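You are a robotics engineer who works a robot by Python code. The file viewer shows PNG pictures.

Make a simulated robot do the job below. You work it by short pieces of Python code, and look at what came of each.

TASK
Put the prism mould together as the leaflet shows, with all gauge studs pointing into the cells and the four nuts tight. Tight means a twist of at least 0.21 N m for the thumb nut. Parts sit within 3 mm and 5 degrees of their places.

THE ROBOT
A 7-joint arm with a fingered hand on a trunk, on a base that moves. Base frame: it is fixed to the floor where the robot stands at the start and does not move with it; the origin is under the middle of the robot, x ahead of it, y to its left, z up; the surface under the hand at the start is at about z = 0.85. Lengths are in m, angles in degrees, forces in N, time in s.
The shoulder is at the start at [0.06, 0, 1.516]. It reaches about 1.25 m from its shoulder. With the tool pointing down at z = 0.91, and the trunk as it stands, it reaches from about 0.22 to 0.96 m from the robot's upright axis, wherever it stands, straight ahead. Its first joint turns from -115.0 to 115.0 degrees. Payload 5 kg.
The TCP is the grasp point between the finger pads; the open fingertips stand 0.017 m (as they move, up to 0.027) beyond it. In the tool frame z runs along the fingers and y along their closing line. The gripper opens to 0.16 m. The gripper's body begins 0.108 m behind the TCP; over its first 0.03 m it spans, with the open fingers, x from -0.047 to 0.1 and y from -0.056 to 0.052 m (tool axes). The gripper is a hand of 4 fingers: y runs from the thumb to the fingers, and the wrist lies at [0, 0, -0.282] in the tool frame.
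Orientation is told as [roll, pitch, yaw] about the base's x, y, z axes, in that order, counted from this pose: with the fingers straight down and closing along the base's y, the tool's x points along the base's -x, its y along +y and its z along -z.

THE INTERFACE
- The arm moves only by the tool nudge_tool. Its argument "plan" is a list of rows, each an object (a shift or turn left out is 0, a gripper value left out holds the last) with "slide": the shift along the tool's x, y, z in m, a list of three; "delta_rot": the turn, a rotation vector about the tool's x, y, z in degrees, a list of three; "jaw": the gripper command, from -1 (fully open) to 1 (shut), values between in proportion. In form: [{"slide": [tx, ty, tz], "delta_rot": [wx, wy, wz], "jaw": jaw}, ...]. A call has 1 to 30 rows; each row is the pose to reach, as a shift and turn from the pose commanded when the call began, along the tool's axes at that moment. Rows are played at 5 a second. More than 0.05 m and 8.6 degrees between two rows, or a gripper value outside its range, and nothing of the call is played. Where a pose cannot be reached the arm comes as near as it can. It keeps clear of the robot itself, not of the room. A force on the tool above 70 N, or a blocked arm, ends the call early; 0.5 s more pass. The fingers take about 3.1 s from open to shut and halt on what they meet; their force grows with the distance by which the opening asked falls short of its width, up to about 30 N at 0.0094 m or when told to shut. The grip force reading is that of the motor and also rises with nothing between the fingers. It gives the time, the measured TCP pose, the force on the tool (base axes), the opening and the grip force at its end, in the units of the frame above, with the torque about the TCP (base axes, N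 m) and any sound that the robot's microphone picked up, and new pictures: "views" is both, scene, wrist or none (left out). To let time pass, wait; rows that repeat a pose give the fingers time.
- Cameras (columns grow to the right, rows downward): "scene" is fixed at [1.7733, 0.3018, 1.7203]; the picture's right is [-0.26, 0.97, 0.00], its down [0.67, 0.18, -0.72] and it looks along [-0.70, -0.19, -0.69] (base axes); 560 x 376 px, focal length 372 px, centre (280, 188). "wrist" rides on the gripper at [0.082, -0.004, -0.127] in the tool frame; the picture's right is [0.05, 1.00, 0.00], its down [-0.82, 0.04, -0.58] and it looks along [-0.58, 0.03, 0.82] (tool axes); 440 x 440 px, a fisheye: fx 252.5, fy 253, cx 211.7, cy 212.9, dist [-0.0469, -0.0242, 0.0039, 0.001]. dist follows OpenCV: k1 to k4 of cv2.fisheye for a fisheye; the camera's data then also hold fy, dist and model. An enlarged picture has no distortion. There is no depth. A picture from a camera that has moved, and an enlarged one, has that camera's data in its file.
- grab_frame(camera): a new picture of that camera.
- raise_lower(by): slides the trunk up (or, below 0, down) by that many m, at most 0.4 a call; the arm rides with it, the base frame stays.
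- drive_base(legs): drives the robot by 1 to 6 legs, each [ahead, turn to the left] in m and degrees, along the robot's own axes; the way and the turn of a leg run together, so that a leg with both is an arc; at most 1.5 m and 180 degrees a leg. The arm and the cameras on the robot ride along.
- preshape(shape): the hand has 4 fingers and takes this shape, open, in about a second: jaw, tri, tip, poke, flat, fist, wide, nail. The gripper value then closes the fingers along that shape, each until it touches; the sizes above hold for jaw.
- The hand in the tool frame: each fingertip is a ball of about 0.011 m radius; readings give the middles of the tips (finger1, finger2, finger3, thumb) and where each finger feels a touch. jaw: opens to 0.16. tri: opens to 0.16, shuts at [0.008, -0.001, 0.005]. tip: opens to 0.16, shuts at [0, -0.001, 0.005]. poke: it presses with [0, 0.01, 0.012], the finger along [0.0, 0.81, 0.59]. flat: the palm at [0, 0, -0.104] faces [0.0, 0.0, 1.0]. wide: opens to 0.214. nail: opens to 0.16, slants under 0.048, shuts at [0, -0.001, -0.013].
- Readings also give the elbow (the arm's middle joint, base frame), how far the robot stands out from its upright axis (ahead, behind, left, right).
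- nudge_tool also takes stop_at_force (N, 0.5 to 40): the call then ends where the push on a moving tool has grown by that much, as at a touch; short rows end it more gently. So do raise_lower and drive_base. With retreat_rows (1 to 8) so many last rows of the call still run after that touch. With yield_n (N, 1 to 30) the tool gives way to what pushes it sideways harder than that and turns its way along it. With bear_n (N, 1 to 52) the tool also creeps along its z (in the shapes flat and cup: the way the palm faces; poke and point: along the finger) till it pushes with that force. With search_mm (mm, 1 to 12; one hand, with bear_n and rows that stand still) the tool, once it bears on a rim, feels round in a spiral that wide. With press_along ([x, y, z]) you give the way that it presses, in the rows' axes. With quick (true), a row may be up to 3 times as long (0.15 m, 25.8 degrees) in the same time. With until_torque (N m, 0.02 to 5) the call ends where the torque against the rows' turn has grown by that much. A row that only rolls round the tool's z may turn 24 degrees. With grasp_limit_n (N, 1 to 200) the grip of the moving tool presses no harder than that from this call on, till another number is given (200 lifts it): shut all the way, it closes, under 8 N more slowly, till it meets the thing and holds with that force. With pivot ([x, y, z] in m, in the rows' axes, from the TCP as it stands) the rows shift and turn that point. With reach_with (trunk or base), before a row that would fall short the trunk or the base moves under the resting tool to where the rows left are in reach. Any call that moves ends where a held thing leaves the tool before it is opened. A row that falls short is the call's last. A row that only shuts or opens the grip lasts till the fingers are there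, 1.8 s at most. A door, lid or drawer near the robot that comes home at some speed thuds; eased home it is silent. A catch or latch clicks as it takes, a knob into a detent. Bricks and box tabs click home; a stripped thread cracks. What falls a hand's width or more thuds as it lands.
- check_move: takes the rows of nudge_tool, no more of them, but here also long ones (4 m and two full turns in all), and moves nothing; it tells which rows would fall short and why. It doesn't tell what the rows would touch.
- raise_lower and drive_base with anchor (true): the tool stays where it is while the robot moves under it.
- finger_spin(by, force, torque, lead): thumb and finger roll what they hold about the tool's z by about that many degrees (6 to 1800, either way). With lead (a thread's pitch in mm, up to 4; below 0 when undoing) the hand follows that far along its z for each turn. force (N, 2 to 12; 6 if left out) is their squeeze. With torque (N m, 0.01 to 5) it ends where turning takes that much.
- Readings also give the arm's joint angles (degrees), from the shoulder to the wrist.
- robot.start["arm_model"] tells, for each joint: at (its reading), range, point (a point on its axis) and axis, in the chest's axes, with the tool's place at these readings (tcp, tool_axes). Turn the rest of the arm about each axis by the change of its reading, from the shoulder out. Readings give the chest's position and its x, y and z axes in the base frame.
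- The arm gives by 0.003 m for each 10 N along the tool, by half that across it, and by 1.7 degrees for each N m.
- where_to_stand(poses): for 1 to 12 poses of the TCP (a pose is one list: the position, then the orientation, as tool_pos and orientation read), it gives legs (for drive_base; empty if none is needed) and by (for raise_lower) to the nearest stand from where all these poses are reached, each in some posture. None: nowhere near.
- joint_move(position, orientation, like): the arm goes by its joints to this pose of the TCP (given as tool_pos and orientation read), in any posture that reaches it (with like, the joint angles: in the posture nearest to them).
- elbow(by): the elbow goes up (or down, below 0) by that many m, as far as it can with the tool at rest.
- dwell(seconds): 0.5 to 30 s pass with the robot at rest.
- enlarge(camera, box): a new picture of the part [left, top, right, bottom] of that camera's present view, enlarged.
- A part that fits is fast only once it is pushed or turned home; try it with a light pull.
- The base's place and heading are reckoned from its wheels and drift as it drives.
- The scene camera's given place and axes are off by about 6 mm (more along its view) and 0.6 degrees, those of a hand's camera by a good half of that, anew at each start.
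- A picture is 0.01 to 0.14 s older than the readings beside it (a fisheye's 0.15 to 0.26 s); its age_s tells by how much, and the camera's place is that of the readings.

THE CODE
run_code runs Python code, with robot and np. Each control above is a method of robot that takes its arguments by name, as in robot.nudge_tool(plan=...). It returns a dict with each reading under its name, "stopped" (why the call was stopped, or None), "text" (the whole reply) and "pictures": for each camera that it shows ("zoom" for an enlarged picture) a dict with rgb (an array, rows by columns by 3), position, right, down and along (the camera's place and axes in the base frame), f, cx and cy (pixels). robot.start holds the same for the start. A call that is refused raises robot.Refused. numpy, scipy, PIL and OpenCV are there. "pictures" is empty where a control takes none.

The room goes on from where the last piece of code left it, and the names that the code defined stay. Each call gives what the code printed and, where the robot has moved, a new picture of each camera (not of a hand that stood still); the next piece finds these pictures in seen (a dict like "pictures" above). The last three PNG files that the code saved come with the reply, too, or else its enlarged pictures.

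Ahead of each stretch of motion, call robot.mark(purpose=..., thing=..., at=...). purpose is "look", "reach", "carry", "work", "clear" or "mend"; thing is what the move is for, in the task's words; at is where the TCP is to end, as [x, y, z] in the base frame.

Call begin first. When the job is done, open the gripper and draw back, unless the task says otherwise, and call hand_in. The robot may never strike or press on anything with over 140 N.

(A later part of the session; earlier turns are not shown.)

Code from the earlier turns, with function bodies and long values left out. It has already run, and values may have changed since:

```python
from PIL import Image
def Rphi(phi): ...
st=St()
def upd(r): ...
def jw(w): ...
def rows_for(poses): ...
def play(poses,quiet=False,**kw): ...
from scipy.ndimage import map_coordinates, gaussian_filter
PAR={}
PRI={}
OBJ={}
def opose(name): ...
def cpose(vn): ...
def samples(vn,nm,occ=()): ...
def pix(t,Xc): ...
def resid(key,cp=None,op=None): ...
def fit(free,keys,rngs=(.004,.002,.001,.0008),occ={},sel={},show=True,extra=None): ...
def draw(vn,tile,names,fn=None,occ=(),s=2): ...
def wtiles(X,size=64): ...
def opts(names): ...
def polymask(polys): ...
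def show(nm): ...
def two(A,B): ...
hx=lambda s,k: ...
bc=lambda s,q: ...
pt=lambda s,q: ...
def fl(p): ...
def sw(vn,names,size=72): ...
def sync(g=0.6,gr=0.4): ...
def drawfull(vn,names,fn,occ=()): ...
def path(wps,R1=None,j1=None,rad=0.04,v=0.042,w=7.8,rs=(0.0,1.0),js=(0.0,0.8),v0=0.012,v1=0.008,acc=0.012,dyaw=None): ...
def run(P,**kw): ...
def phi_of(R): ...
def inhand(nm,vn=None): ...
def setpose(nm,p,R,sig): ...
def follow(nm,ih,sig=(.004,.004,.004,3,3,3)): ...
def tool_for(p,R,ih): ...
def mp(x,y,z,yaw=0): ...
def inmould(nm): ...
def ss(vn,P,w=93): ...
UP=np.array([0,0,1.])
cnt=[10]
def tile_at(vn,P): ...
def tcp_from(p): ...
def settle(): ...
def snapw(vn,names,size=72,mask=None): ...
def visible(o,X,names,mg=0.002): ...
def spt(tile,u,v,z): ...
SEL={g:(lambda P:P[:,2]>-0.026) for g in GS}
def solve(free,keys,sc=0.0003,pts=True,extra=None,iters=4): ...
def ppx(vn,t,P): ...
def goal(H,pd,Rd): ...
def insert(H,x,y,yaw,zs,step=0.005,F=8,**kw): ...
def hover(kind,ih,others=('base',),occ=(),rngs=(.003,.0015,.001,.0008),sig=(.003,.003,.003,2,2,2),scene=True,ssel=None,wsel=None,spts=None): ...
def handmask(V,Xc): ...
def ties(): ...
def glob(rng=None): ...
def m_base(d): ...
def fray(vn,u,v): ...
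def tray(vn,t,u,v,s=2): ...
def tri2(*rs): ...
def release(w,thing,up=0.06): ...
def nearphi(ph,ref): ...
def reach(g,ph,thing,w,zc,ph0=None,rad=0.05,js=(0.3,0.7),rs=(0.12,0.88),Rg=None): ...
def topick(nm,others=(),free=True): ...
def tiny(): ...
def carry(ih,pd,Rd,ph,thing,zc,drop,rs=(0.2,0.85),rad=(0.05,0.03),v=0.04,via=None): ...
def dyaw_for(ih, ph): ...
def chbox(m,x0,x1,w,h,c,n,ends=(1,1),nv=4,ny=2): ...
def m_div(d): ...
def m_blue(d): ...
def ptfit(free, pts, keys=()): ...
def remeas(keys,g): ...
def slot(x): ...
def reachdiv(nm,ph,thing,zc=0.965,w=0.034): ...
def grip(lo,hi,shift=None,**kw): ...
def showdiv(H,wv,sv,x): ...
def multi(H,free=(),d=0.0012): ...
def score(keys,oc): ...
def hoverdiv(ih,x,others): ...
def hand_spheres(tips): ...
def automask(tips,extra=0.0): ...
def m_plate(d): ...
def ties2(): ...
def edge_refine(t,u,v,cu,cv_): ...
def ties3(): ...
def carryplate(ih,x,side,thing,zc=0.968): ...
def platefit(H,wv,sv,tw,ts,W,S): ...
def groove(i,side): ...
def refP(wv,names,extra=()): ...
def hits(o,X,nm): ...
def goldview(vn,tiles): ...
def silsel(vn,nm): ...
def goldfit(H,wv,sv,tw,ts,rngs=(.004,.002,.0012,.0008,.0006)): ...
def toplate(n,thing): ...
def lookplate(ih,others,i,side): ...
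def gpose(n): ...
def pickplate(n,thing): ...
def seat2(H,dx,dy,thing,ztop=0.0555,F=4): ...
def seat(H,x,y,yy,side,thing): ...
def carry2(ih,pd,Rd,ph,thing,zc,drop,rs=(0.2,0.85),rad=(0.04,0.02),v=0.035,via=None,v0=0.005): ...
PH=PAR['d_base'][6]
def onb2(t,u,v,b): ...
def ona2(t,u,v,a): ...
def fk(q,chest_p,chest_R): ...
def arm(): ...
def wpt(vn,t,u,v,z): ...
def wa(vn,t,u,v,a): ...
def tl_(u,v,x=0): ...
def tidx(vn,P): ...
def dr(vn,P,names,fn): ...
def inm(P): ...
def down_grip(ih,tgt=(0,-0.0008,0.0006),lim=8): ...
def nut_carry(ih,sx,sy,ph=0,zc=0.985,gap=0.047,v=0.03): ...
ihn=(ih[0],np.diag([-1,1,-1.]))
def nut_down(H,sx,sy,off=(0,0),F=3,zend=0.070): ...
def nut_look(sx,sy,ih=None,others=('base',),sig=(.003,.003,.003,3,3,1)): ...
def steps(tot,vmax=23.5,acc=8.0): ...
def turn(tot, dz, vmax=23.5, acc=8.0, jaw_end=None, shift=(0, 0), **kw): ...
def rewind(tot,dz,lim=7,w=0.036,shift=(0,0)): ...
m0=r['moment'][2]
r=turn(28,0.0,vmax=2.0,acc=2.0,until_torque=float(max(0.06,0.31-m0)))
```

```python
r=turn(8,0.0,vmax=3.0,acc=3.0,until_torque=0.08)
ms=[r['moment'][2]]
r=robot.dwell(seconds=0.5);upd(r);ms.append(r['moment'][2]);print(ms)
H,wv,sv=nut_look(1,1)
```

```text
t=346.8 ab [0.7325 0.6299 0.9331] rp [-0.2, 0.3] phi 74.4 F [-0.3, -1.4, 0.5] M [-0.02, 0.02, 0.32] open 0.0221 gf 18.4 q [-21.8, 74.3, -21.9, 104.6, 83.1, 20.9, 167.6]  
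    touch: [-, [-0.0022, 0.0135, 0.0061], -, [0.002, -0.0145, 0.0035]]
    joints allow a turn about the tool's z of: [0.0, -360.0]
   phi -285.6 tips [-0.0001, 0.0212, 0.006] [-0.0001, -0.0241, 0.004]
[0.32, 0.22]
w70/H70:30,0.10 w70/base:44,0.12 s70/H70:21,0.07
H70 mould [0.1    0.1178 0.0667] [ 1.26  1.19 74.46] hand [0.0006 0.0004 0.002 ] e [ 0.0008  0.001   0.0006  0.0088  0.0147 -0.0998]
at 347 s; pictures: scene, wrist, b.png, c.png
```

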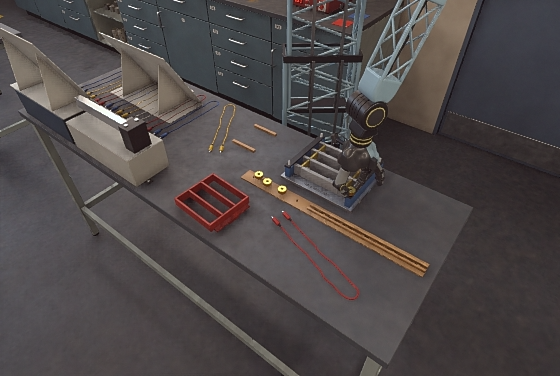

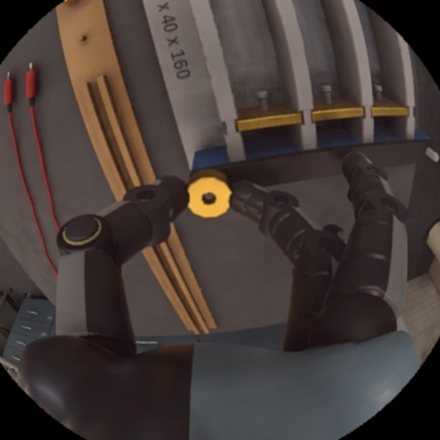

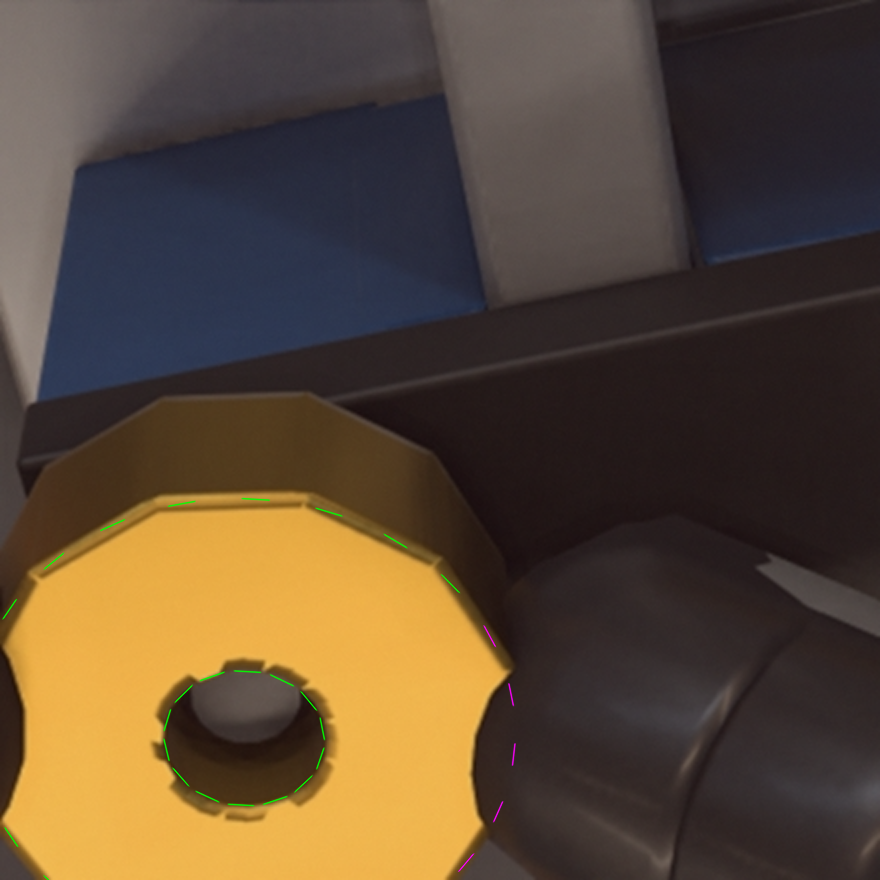

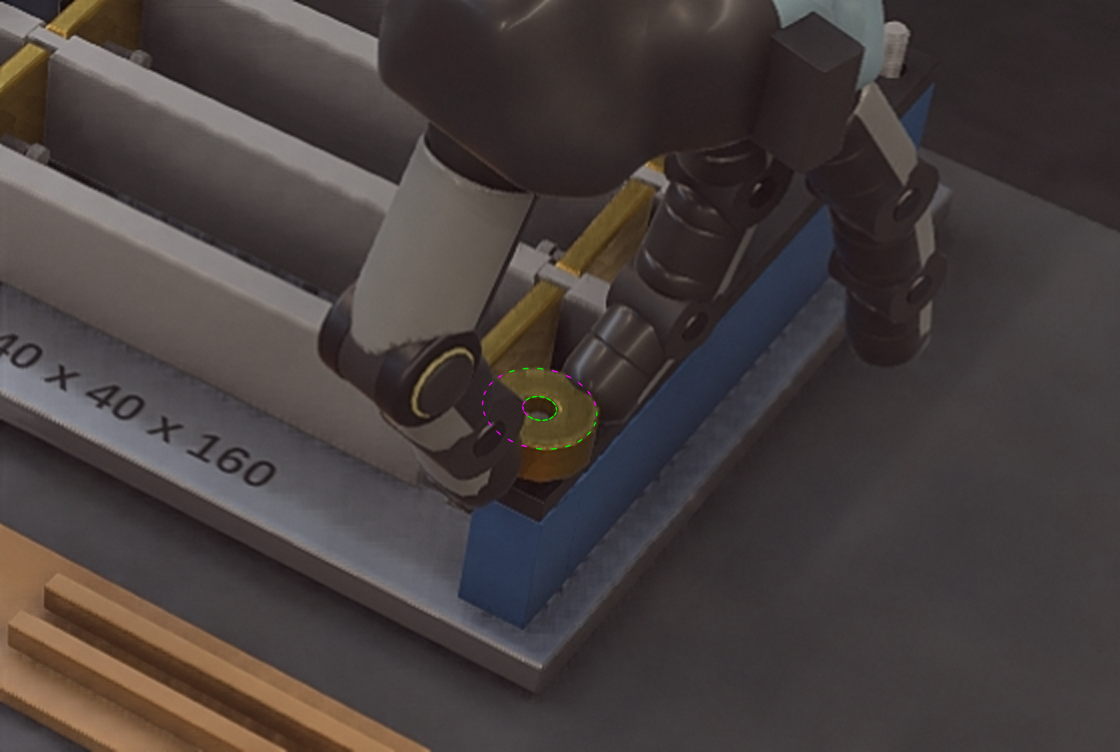

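```python
ms=[]
for i in range(4):
    r=robot.dwell(seconds=0.5);upd(r);ms.append(r['moment'])
print(np.array(ms),r['text'])
```

```text
[[-0.04  0.02  0.23]
 [-0.01 -0.02  0.22]
 [-0.02  0.03  0.23]
 [ 0.02  0.03  0.17]] clock: 349.5
tool_pos: [0.9178, 0.3015, 0.9331]
orientation: [-0.3, 0.4, 51.9]
wrist_force: [0.0, -0.8, 0.2]
mean force: [-0.35, -0.91, 0.11]
moment: [0.02, 0.03, 0.17]
opening: 0.0221
gripper_force: 18.1
shape: tip
fingertips: [[0.0297, 0.0947, 0.0044], [-0.0001, 0.0212, 0.006], [-0.0301, 0.0952, 0.0052], [-0.0001, -0.0241, 0.004]]
touch: [-, [-0.0016, 0.014, 0.0057], -, [0.0017, -0.0148, 0.0038]]
joint angles: [-21.8, 74.3, -21.9, 104.6, 83.1, 20.9, 167.6]
elbow: [0.7749, 0.4109, 1.6417]
trunk travel left (down, up): [-0.901, 0.089]
robot x, y, heading: [0.327, 0.0978, 16.7]
stands out: [0.686, 0.31, 0.35, 0.35]
chest position: [0.3256, 0.0986, 1.5459]
chest axes: [[0.9581, 0.2863, -0.0001], [-0.2863, 0.9581, -0.0001], [0.0, 0.0001, 1.0]]
at 350 s; pictures: scene, wrist
```

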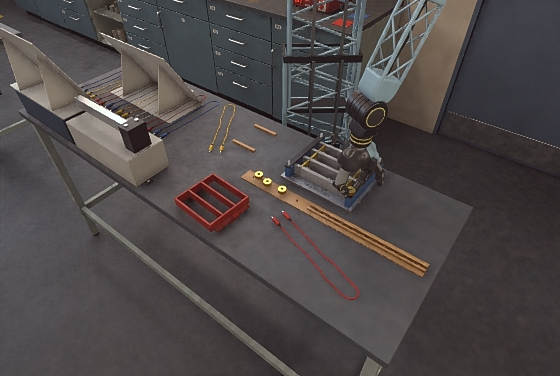

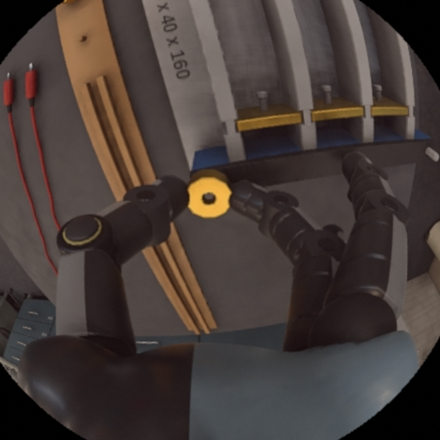

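```python
r=rewind(300,-0.0005,lim=20)
if r['gripper_force']<15: r=play([(st.cp,st.cR,1.0)]*2)
r=turn(60,0.0002,vmax=3.0,acc=3.0,until_torque=0.34)
ms=[]
for i in range(2):
    r=robot.dwell(seconds=0.5);upd(r);ms.append(r['moment'][2])
print(ms)
H,wv,sv=nut_look(1,1)
```

```text
t=356.2 ab [0.7346 0.63   0.9329] rp [0.0, -0.2] phi 13.5 F [0.7, -1.6, 0.5] M [0.05, -0.01, -0.07] open 0.0265 gf 20.0 q [0.1, 70.5, 2.9, 104.8, -32.5, 5.5, -31.3]  
    touch: [-, [0.0017, 0.0141, 0.0048], -, [-0.0001, -0.0162, 0.0025]]
    joints allow a turn about the tool's z of: [300.0, -180.0]
   phi 13.5 tips [-0.0001, 0.0212, 0.0052] [0.0004, -0.0247, 0.0028]
t=360.4 ab [0.7347 0.6299 0.9333] rp [0.0, -0.2] phi -16.5 F [-0.9, -0.4, 0.6] M [0.02, 0.02, 0.26] open 0.0252 gf 19.6 q [-1.2, 70.4, 1.4, 104.8, -17.7, 4.9, -15.1] STOP stopped in row 11: the torque grew by the amount asked; the commanded pose is now the measured one
    touch: [-, [-0.0003, 0.0135, 0.0058], -, [0.0011, -0.0156, 0.0037]]
    joints allow a turn about the tool's z of: [270.0, -210.0]
    stopped in row 11: the torque grew by the amount asked; the commanded pose is now the measured one
   phi -16.5 tips [0.0006, 0.02, 0.0051] [0.0004, -0.0247, 0.0028]
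[0.24, 0.23]
w71/H71:30,0.12 w71/base:52,0.13 s71/H71:23,0.14
H71 mould [0.0997 0.118  0.067 ] [ -0.58  -1.63 -16.72] hand [ 0.0012 -0.0005  0.0027] e [ 0.0006  0.0008  0.0001 -0.0426 -0.0213  0.0719]
at 361 s; pictures: scene, wrist, b.png, c.png
```

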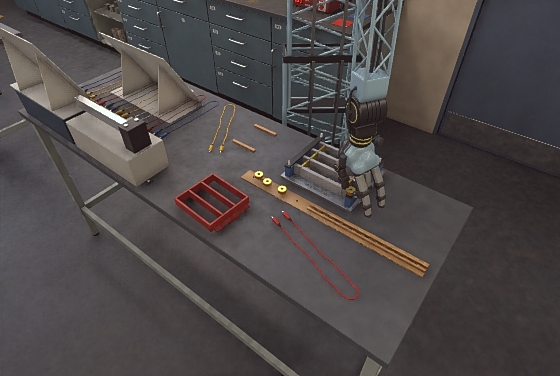

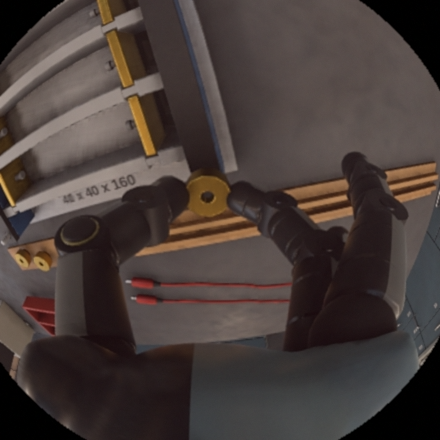

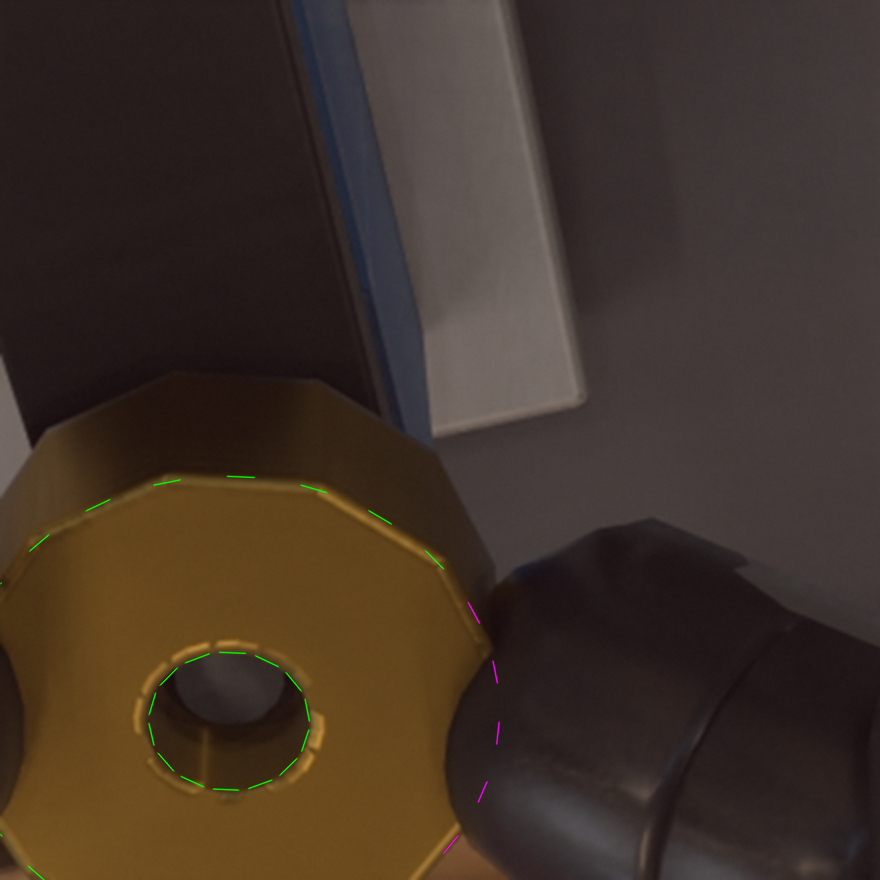

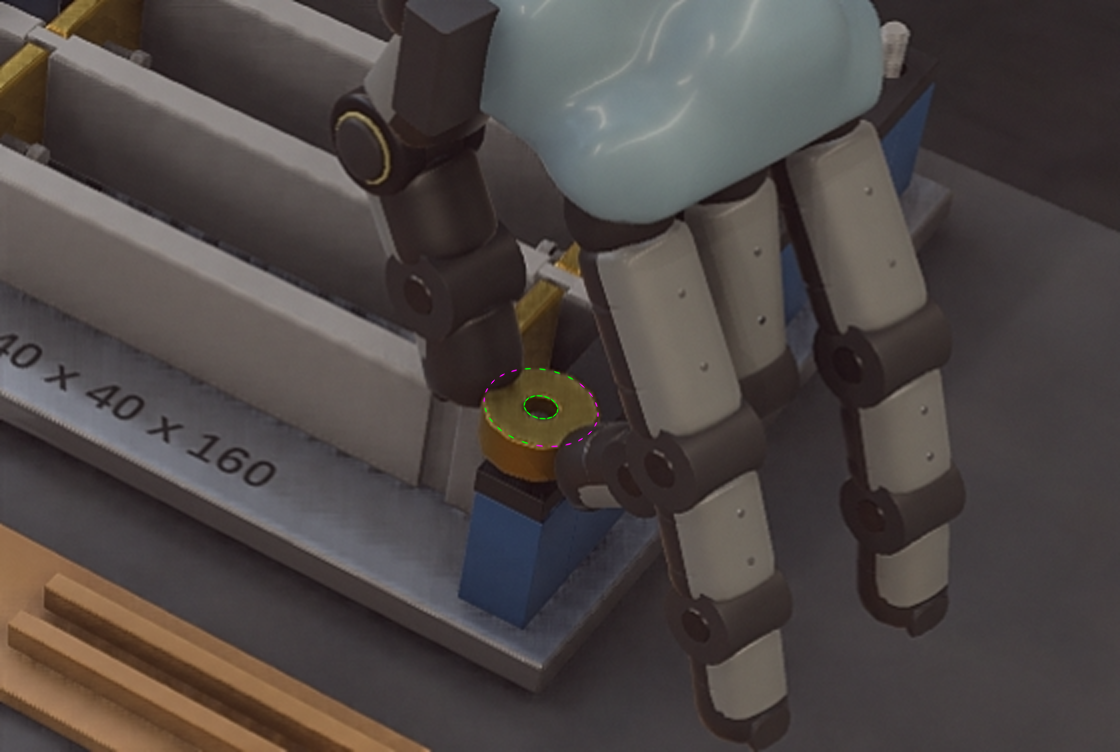

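```python
def nutview(wv,H,rad=0.0075,N=360):
    pH,_=opose(H);pb,Rb=opose('base');t=tile_at(wv,pH)
    g=np.linspace(-rad,rad,N);X,Y=np.meshgrid(g,g)
    P=pH+np.stack([Y.ravel(),X.ravel(),0*X.ravel()],1)@Rb.T   # rows: +a (down), cols: +b (right): as seen from above
    o,C=cpose(wv);uv=pix(t,(P-o)@C)
    im=np.stack([map_coordinates(t['rgb'][...,c].astype(float),[uv[:,1],uv[:,0]],order=1) for c in range(3)],1).reshape(N,N,3)
    im=im/np.percentile(im[...,0],80)*200
    return np.clip(im,0,255).astype(np.uint8)
ims=[nutview('w%d'%k,'H%d'%k) for k in (68,69,70,71)]
Image.fromarray(np.hstack(ims)).save('a.png')
```

```text
at 361 s; pictures: a.png
```

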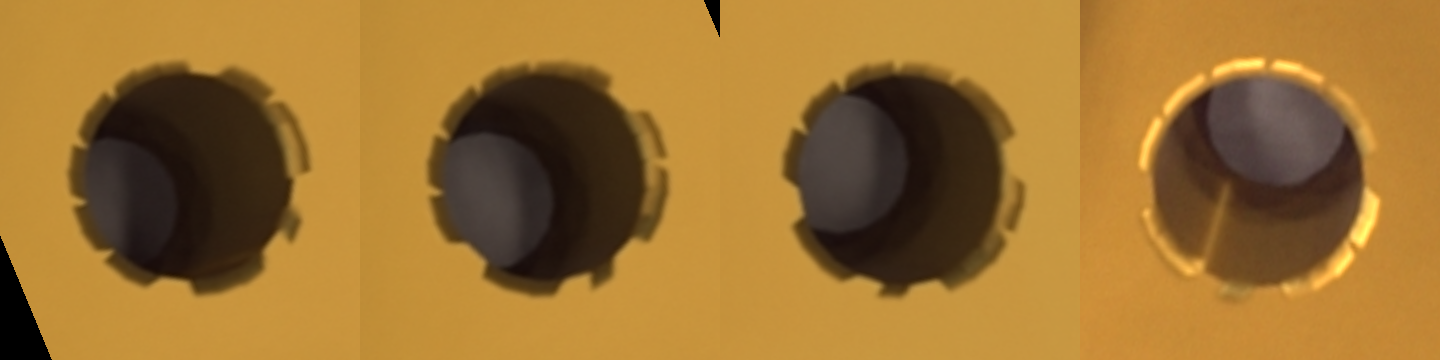

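```python
r=turn(12,0.0005,vmax=2.0,acc=2.0,until_torque=0.12,grasp_limit_n=24)
H,wv,sv=nut_look(1,1)
ims=[nutview('w%d'%k,'H%d'%k) for k in (70,71,cnt[0])]
Image.fromarray(np.hstack(ims)).save('a.png')
```

```text
t=362.6 ab [0.7347 0.6297 0.9332] rp [0.2, 0.0] phi -20.9 F [-0.2, -0.6, 0.4] M [0.02, -0.02, 0.23] open 0.0249 gf 24.0 q [-1.2, 70.4, 1.3, 104.9, -15.6, 4.7, -12.9] STOP stopped in row 4: the torque grew by the amount asked; the commanded pose is now the measured one
    touch: [-, [-0.0009, 0.0132, 0.0049], -, [0.0011, -0.015, 0.0033]]
    joints allow a turn about the tool's z of: [270.0, -210.0]
    stopped in row 4: the torque grew by the amount asked; the commanded pose is now the measured one
   phi -20.9 tips [0.0006, 0.02, 0.0051] [0.0004, -0.0247, 0.0028]
w72/H72:30,0.16 w72/base:49,0.17 s72/H72:21,0.16
H72 mould [0.0999 0.118  0.0668] [ -1.05  -0.33 -20.79] hand [ 0.0014 -0.0005  0.0024] e [ 0.0004  0.0001 -0.0004  0.0811 -0.0316  0.0824]
at 363 s; pictures: scene, wrist, b.png, c.png, a.png
```

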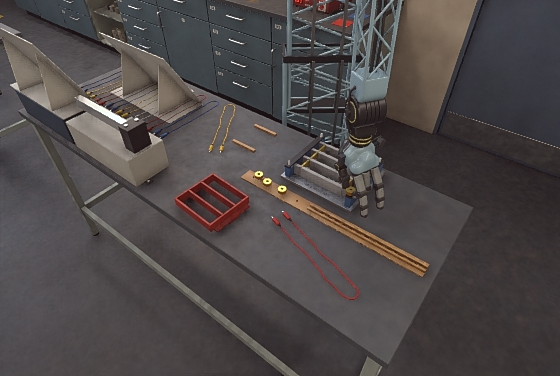

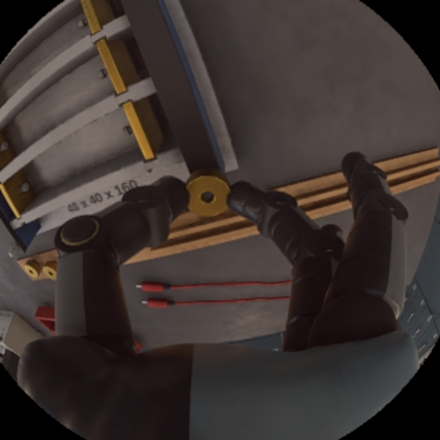

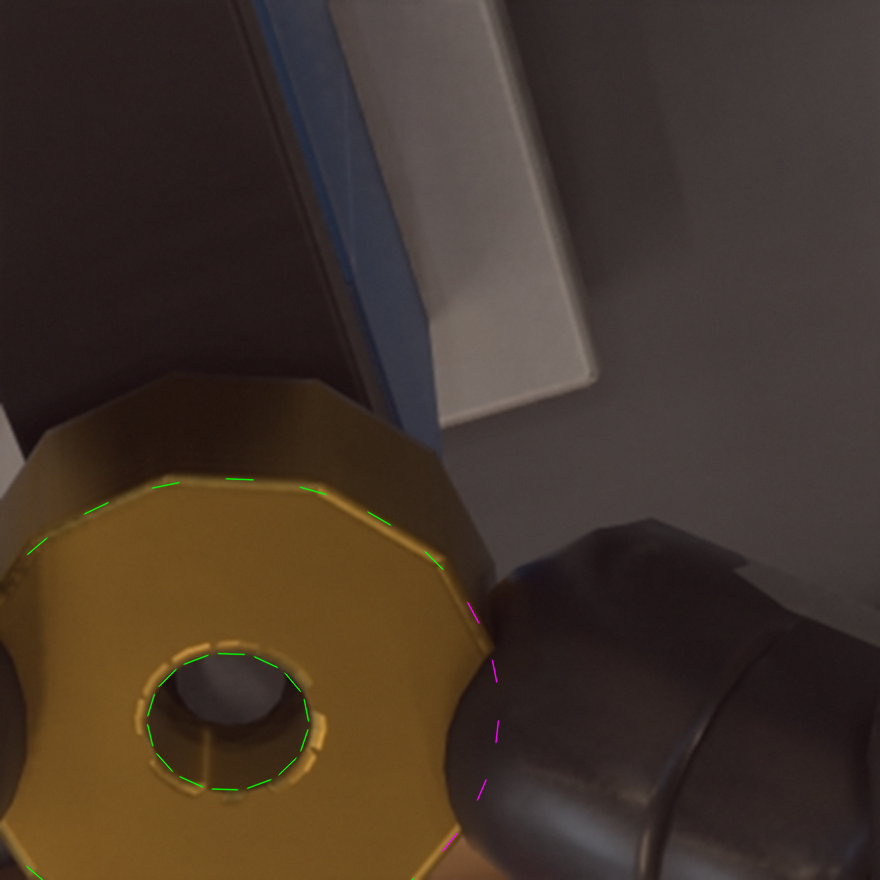

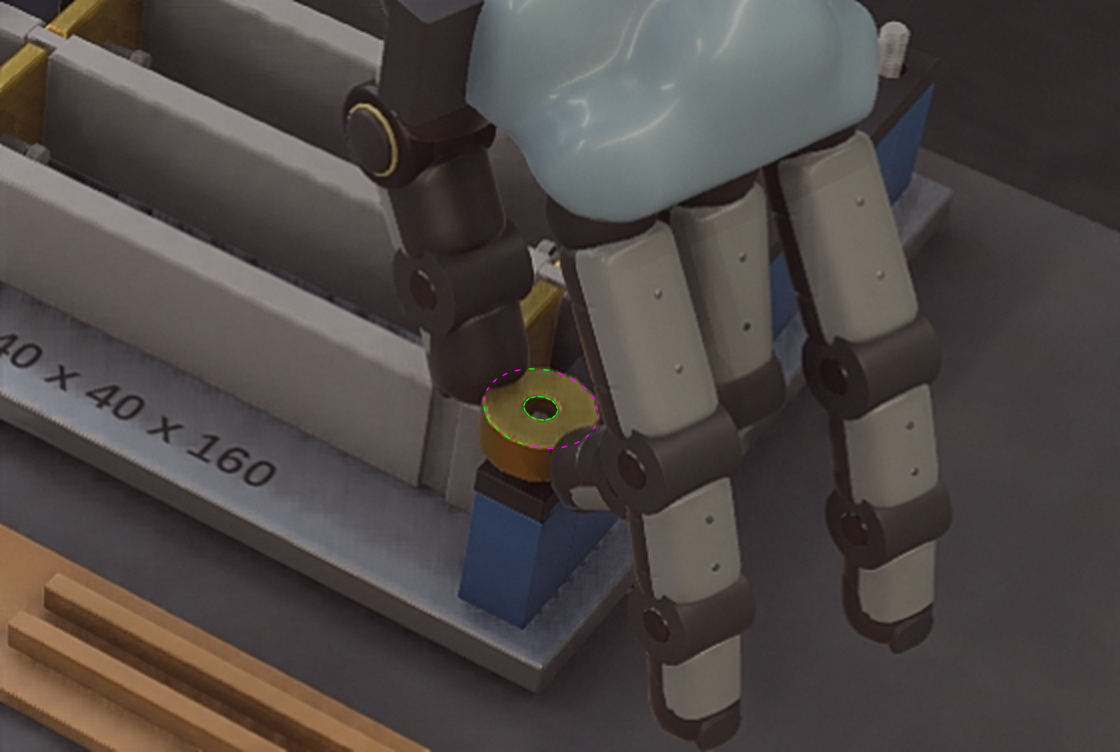

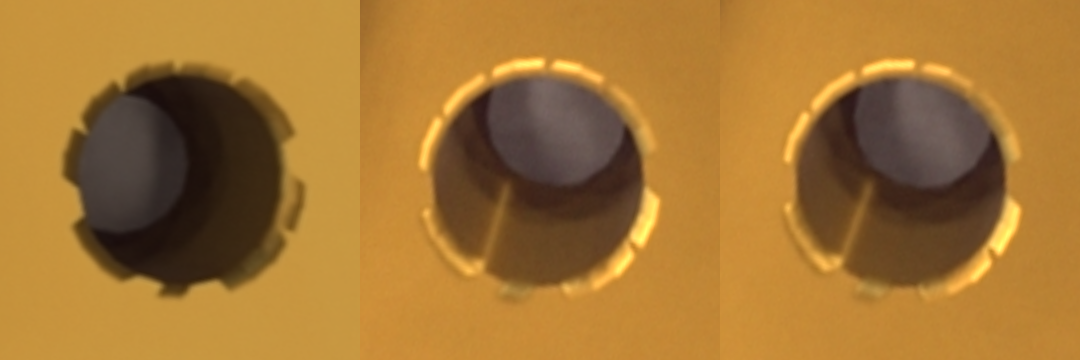

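```python
OBJ['N1']='nut';setpose('N1',*mp(0.1,0.1181,0.0668,0),(.0005,.0005,.0005,.2,.2,.3))
def to_nut(nm,ph,others=(),zc=0.975,w=0.038):
    release(w,'thumb nut',up=0.04)
    pn,_=opose(nm);g=pn+UP*0.022+Rphi(ph)@[0,0.001,0]
    robot.mark(purpose='reach',thing='thumb nut',at=fl(pn))
    P=path([np.r_[st.cp[:2],zc],np.r_[g[:2],zc],g],Rphi(ph),None,rad=[0.03,0.045],dyaw=ph-st.phi,rs=(0.1,0.85),v=0.035,v0=0.008,v1=0.005)
    r=run(P+[P[-1]]*2,grasp_limit_n=8);st.phi=ph;settle();sync(0.5,0.3);print(r['fingertips'])
    ih=topick(nm,others);dr(st.pk[0],pn,[nm,*others],'a.png');return ih
ih=to_nut('n2',0,('n1',))
```

```text
t=366.9 ab [0.8113 0.4242 0.8967] rp [-0.3, -0.1] phi -0.4 F [-1.2, 0.0, -0.1] M [-0.02, -0.01, -0.02] open 0.0397 gf 0.1 q [19.8, 74.1, -0.6, 106.5, -35.4, -0.6, -35.0]  
    mean force: [-0.15, -0.02, -0.72]
    joints allow a turn about the tool's z of: [340.0, -200.0]
[[0.0298, 0.1243, -0.0145], [0.0003, 0.0299, 0.0057], [-0.0303, 0.1241, -0.0163], [-0.0001, -0.0323, 0.0041]]
w73/n2:38,0.12 w73/n1:29,0.07
e [ 0.0009 -0.0008  0.0007 -0.0417  0.0437  0.0279] in hand [ 0.0005 -0.0001  0.0212] [ -0.24  -0.09 -22.87]
at 367 s; pictures: scene, wrist, a.png
```

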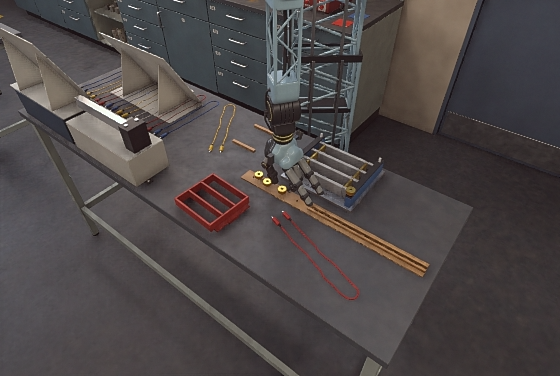

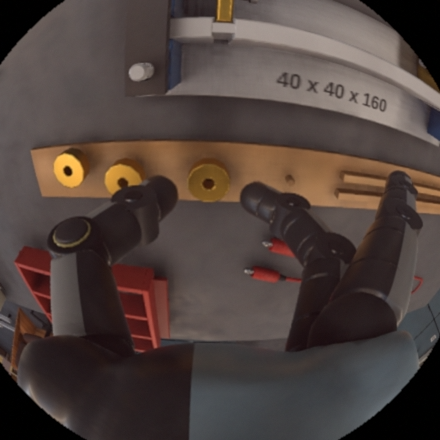

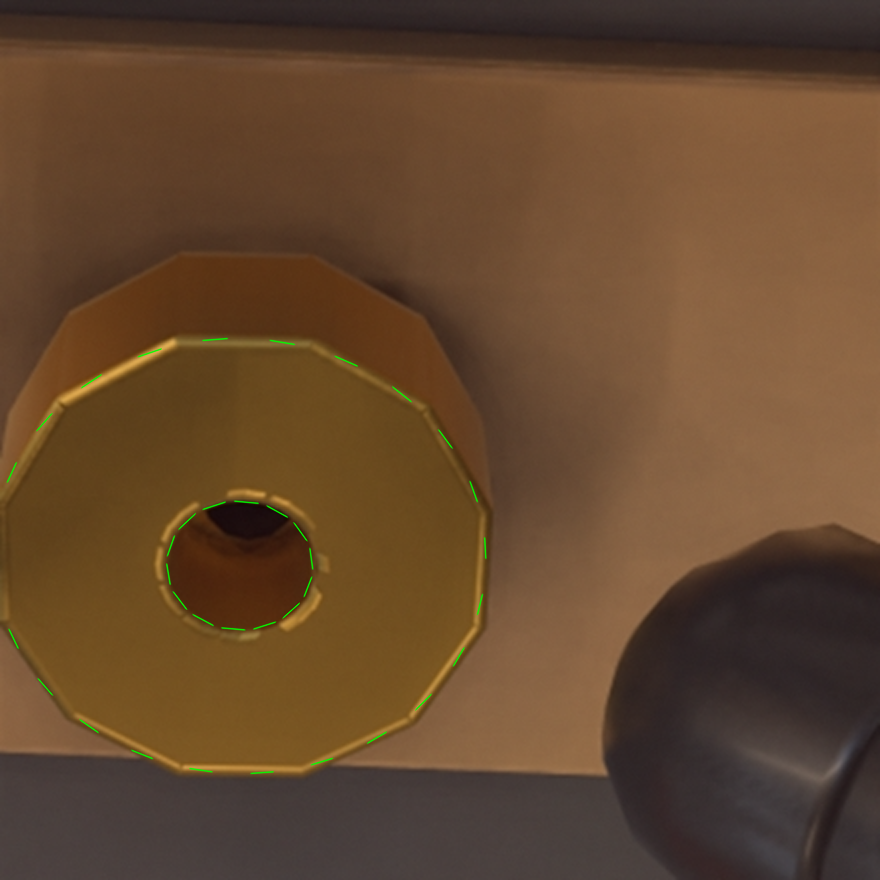

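```python
r=down_grip(ih,tgt=(0.0005,-0.0002,0.0002))
ih=topick('n2');tiny()
def chk_post(ih,sx,sy,ph1,ph2,zc=0.975):
    pd,_=mp(sx*0.1,sy*0.1181,PH+0.047);g=pd-UP*0.038
    rows=[]
    ph0=st.phi
    way=[(np.r_[st.cp[:2],zc],ph0),((np.r_[st.cp[:2],zc]+pd)/2,(ph0+ph1)/2),(pd,ph1),(g,ph1)]+[(g,x) for x in np.linspace(ph1,ph2,6)[1:]]
    c=robot.check_move(plan=rows_for([(p,Rphi(x),None) for p,x in way]));print(ph1,ph2,c['text'].split('fingertips')[0])
for a_,b_ in ((150,-200),(130,-200),(100,-240),(170,-170)): chk_post(ih,-1,-1,a_,b_)
```

```text
t=369.7 ab [0.8121 0.4236 0.8758] rp [-0.3, -0.1] phi -0.4 F [-0.4, -0.1, -0.1] M [0.01, -0.01, 0.0] open 0.0253 gf 7.9 q [19.3, 76.5, -1.0, 104.7, -35.2, -1.3, -34.9]  
    touch: [-, [-0.0021, 0.0144, 0.0061], -, [0.0016, -0.0137, 0.0038]]
    joints allow a turn about the tool's z of: [360.0, -210.0]
[[0.0296, 0.1116, -0.0034], [-0.0005, 0.0212, 0.0057], [-0.0297, 0.1092, -0.0029], [-0.0001, -0.0254, 0.0039]]
w74/n2:31,0.13
e [ 0.0002 -0.0001 -0.0008  0.0062 -0.0026 -0.    ] in hand [-0.0003  0.0003 -0.0007] [ -0.29  -0.02 -22.91]
150 -200 every row is in reach

130 -200 every row is in reach

100 -240 every row is in reach

170 -170 every row is in reach
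at 370 s; pictures: scene, wrist, a.png
```

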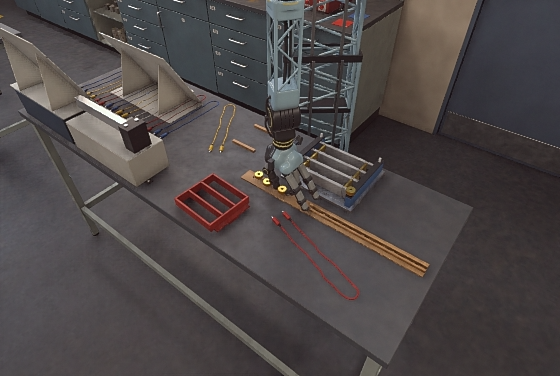

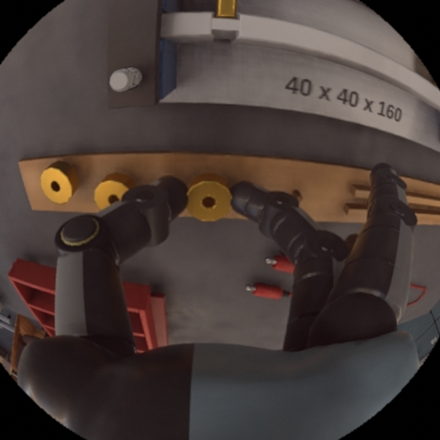

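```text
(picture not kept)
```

```python
for a_,b_ in ((150,-250),(180,-220),(165,-235),(200,-200),(130,-270)): chk_post(ih,-1,-1,a_,b_)
```

```text
150 -250 every row is in reach

180 -220 every row is in reach

165 -235 every row is in reach

200 -200 every row is in reach

130 -270 every row is in reach
at 370 s; pictures: scene, wrist
```

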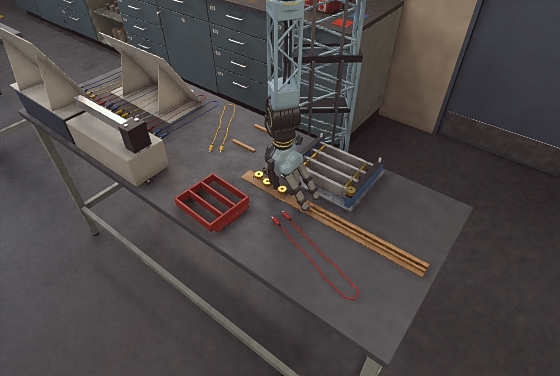

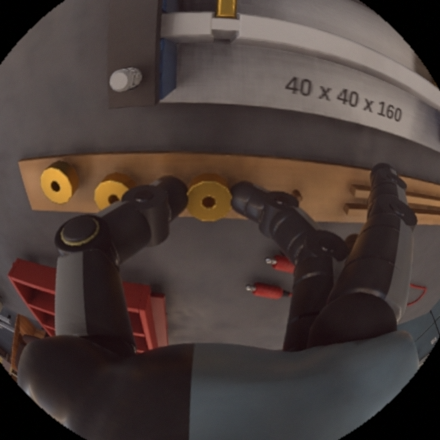

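```python
def nut_go(ih,sx,sy,ph,zc=0.978,gap=0.047):
    global ihn
    pd,_=mp(sx*0.1,sy*0.1181,PH+gap);tR=Rphi(ph);tp=pd-tR@ih[0]
    robot.mark(purpose='carry',thing='thumb nut',at=fl(tp-UP*(gap-0.010)))
    zc=max(zc,tp[2]+0.004)
    for w in (15,7.8):
        P=path([np.r_[st.cp[:2],zc],np.r_[tp[:2],zc],tp],tR,rs=(0.18,0.95),dyaw=ph-st.phi,rad=[0.05,0.004],v=0.03,w=w,v0=0.005,v1=0.003,acc=0.008)
        try: r=run(P+[P[-1]]*2);break
        except robot.Refused as e: print('refused',e)
    st.phi=ph;settle();sync(0.5,0.3);print(r['fingertips'])
    ihn=(ih[0],np.diag([-1,1,-1.]))
    K='K2' if sy>0 else 'K1'
    H,wv,sv=hover('nut',ihn,others=('base',),occ=(K,),sig=(.002,.002,.002,3,3,1),spts=[mp(sx*0.1,sy*0.1181,PH+0.02)[0]])
    pf,_=mp(sx*0.1,sy*0.1181,PH)
    drawfull(wv,[H,'base'],'a.png');dr(wv,pf,[H,'base'],'b.png');dr(sv,pf,[H,'base'],'c.png')
    return H,wv,sv
H,wv,sv=nut_go(ih,-1,-1,150)
```

```text
refused row 5 steps farther than a row can; nothing moved
t=375.3 ab [0.5333 0.3944 0.9729] rp [-0.1, 0.2] phi 149.5 F [0.8, 0.2, -0.6] M [-0.01, 0.02, 0.01] open 0.0252 gf 8.0 q [-40.1, 86.1, -32.6, 142.7, -40.5, -55.7, -137.0]  
    mean force: [0.09, 0.45, -1.1]
    touch: [-, [-0.0009, 0.014, 0.0058], -, [0.0006, -0.014, 0.0039]]
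    joints allow a turn about the tool's z of: [360.0, -50.0]
[[0.0302, 0.0996, 0.0029], [-0.0005, 0.0212, 0.0057], [-0.0297, 0.0945, 0.0039], [-0.0001, -0.0254, 0.0039]]
w75/H75:32,0.11 w75/base:80,0.27 s75/H75:10,0.36
H75 mould [-0.1008 -0.1161  0.109 ] [ -0.25   0.6  149.44] hand [-0.0011  0.0005  0.0007] e [-0.0007  0.0006  0.0003  0.0995 -0.0716  0.0439]
at 375 s; pictures: scene, wrist, a.png, b.png, c.png
```

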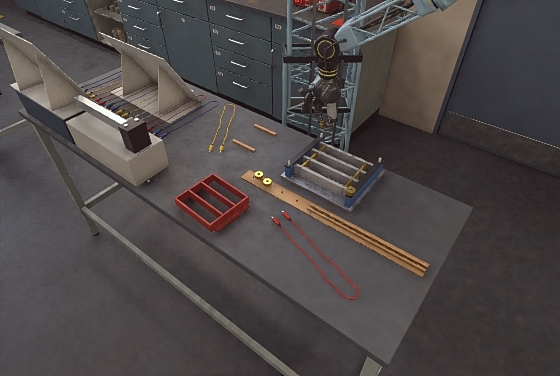

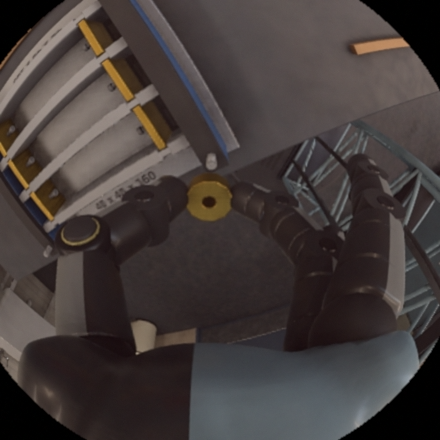

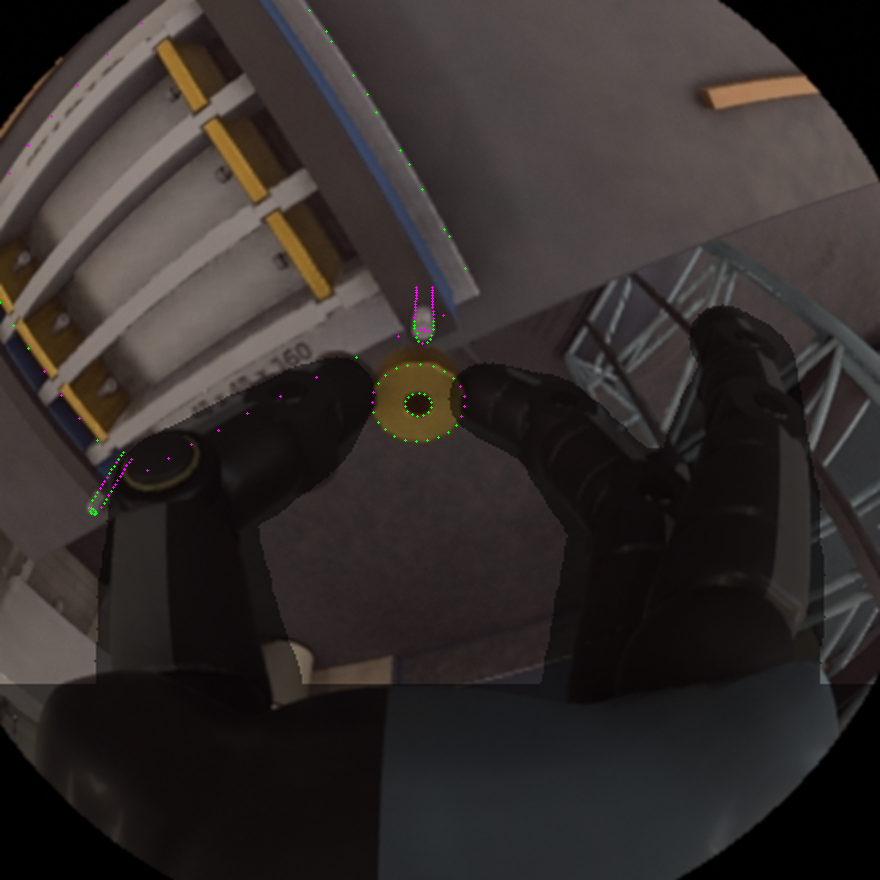

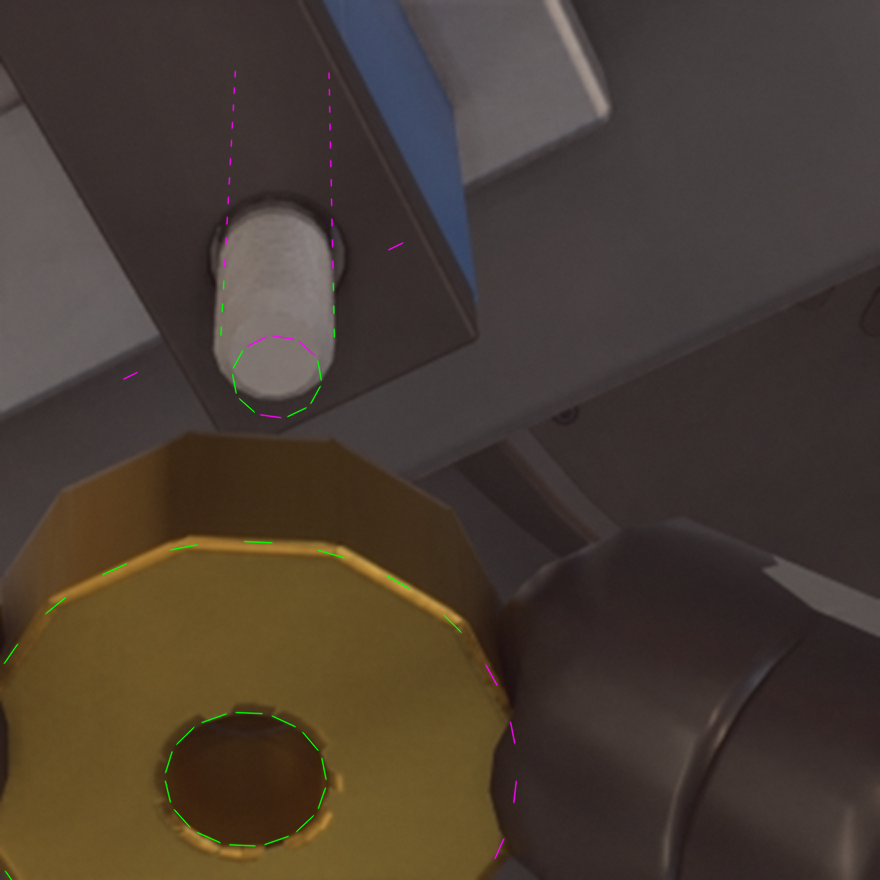

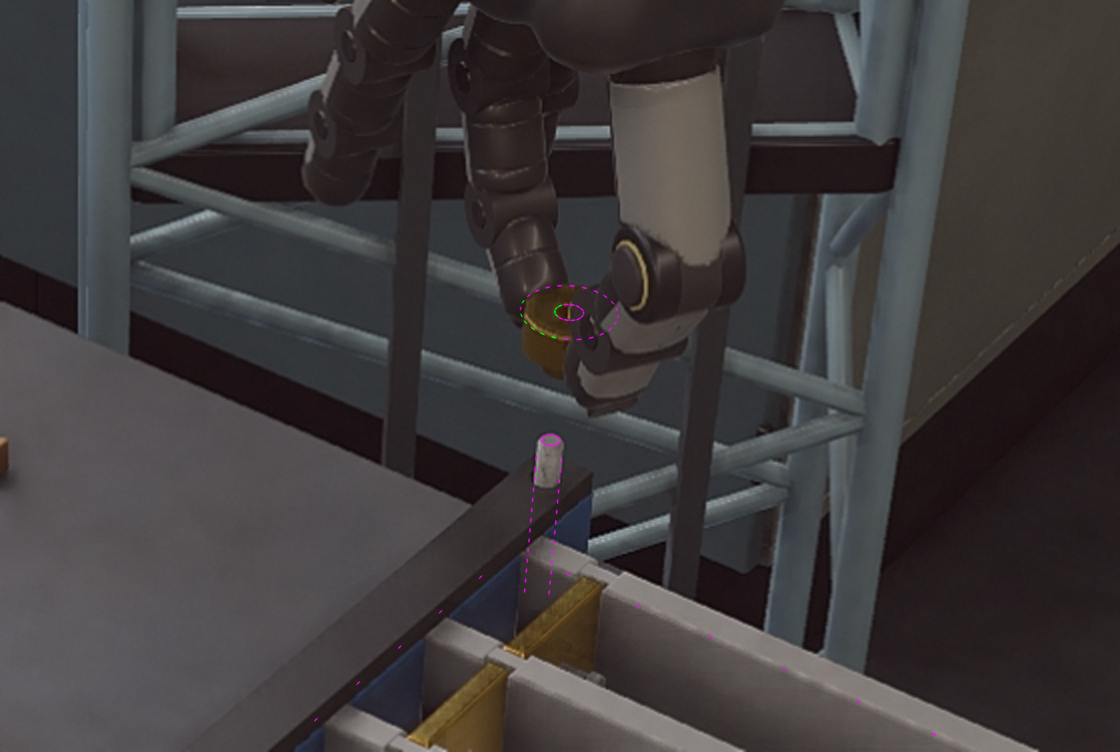

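```python
def post_seen(wv,sx,sy,u,v):
    pb,Rb=opose('base');pf,_=mp(sx*0.1,sy*0.1181,PH);t=tile_at(wv,pf)
    o,d=tray(wv,t,u,v);P=o+d*(pf[2]-o[2])/d[2];return P-pf
dP=post_seen(wv,-1,-1,275,359);print(opose('base')[1].T@dP)
_,wv,sv,ks,oc=st.last
PAR['e_'+wv][:3]-=dP;PAR[H][:3]-=dP
PRI['e_'+wv][1][:3]=0.002
fit(['e_'+wv,H],ks,(.001,.0008,.0006),occ=oc,sel=SEL);print(inmould(H),inhand(H,wv)[0],PAR['e_'+wv])
pf,_=mp(-0.1,-0.1181,PH)
dr(wv,pf,[H,'base'],'b.png');dr(sv,pf,[H,'base'],'c.png')
```

```text
[ 0.0012 -0.0005  0.    ]
w75/H75:32,0.15 w75/base:87,0.13 s75/H75:9,0.17
(array([-0.102 , -0.1157,  0.1085]), array([ -0.0452,  -0.3407, 149.4448])) [-0.0007  0.0006  0.0003] [-0.0018  0.0017 -0.0005  0.0466  0.0483  0.0447]
at 375 s; pictures: b.png, c.png
```

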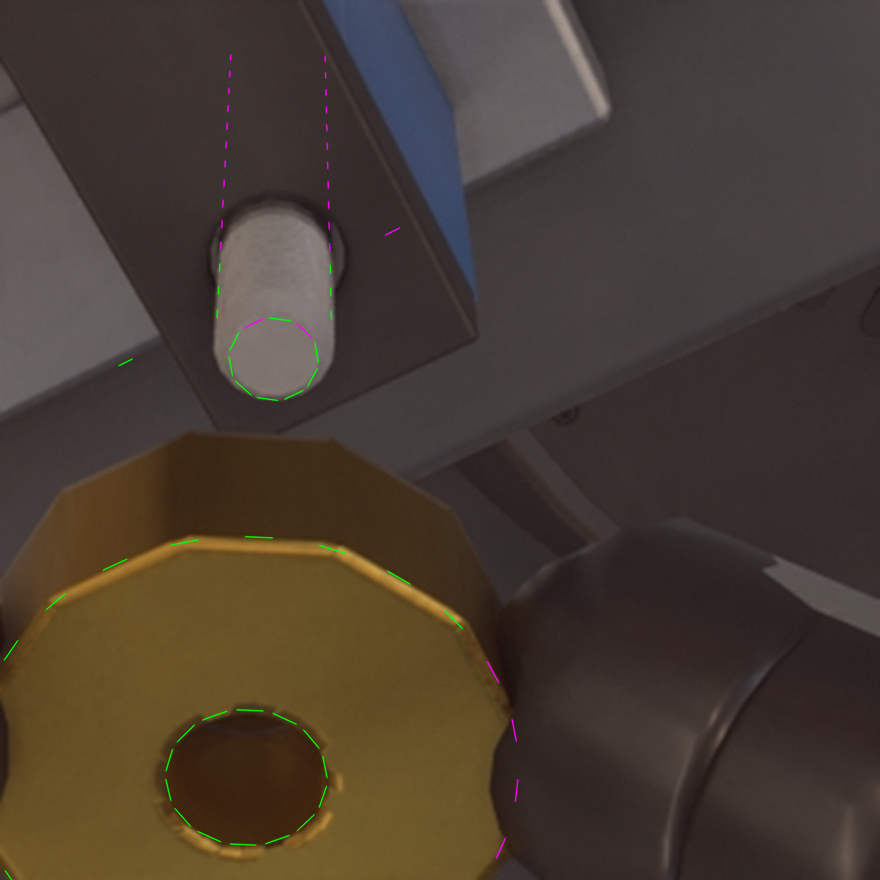

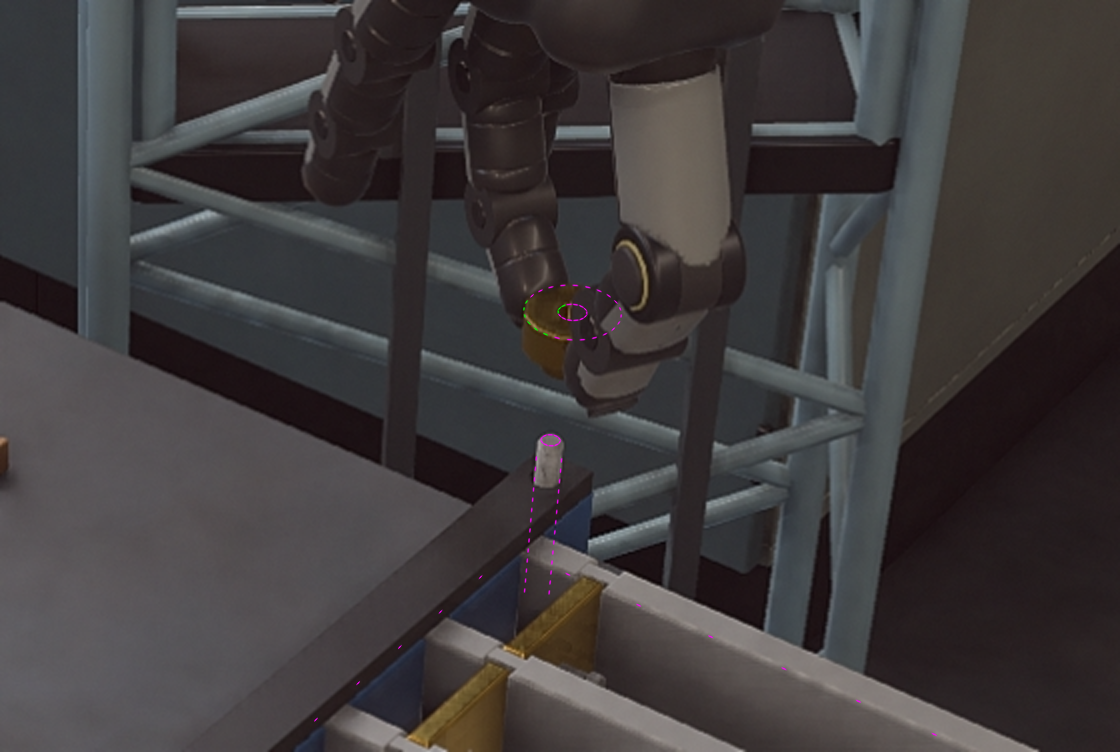

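```python
r=nut_down(H,-1,-1,(0,0),zend=0.068)
H,wv,sv=nut_look(-1,-1)
```

```text
t=378.9 ab [0.5353 0.392  0.9364] rp [0.0, 0.2] phi 150.0 F [-0.2, -0.2, 2.0] M [0.0, 0.01, 0.01] open 0.0256 gf 8.0 q [-39.7, 90.4, -30.8, 138.9, -38.1, -56.0, -137.3] STOP stopped in row 9: the force on the tool changed by as much as was asked; the commanded pose now lies on the row's line, as far along as the tool got
    touch: [-, [-0.0013, 0.014, 0.0062], -, [0.0014, -0.0149, 0.0042]]
    joints allow a turn about the tool's z of: [360.0, -40.0]
    stopped in row 9: the force on the tool changed by as much as was asked; the commanded pose now lies on the row's line, as far along as the tool got
nut top now at 0.07053056344917086
w76/H76:32,0.17 w76/base:62,0.14 s76/H76:11,0.17
H76 mould [-0.1002 -0.1189  0.0713] [ -0.08  -0.4  149.95] hand [-0.0011  0.0005  0.0004] e [-0.0002  0.0007  0.0004  0.1004  0.11   -0.0225]
at 379 s; pictures: scene, wrist, b.png, c.png
```

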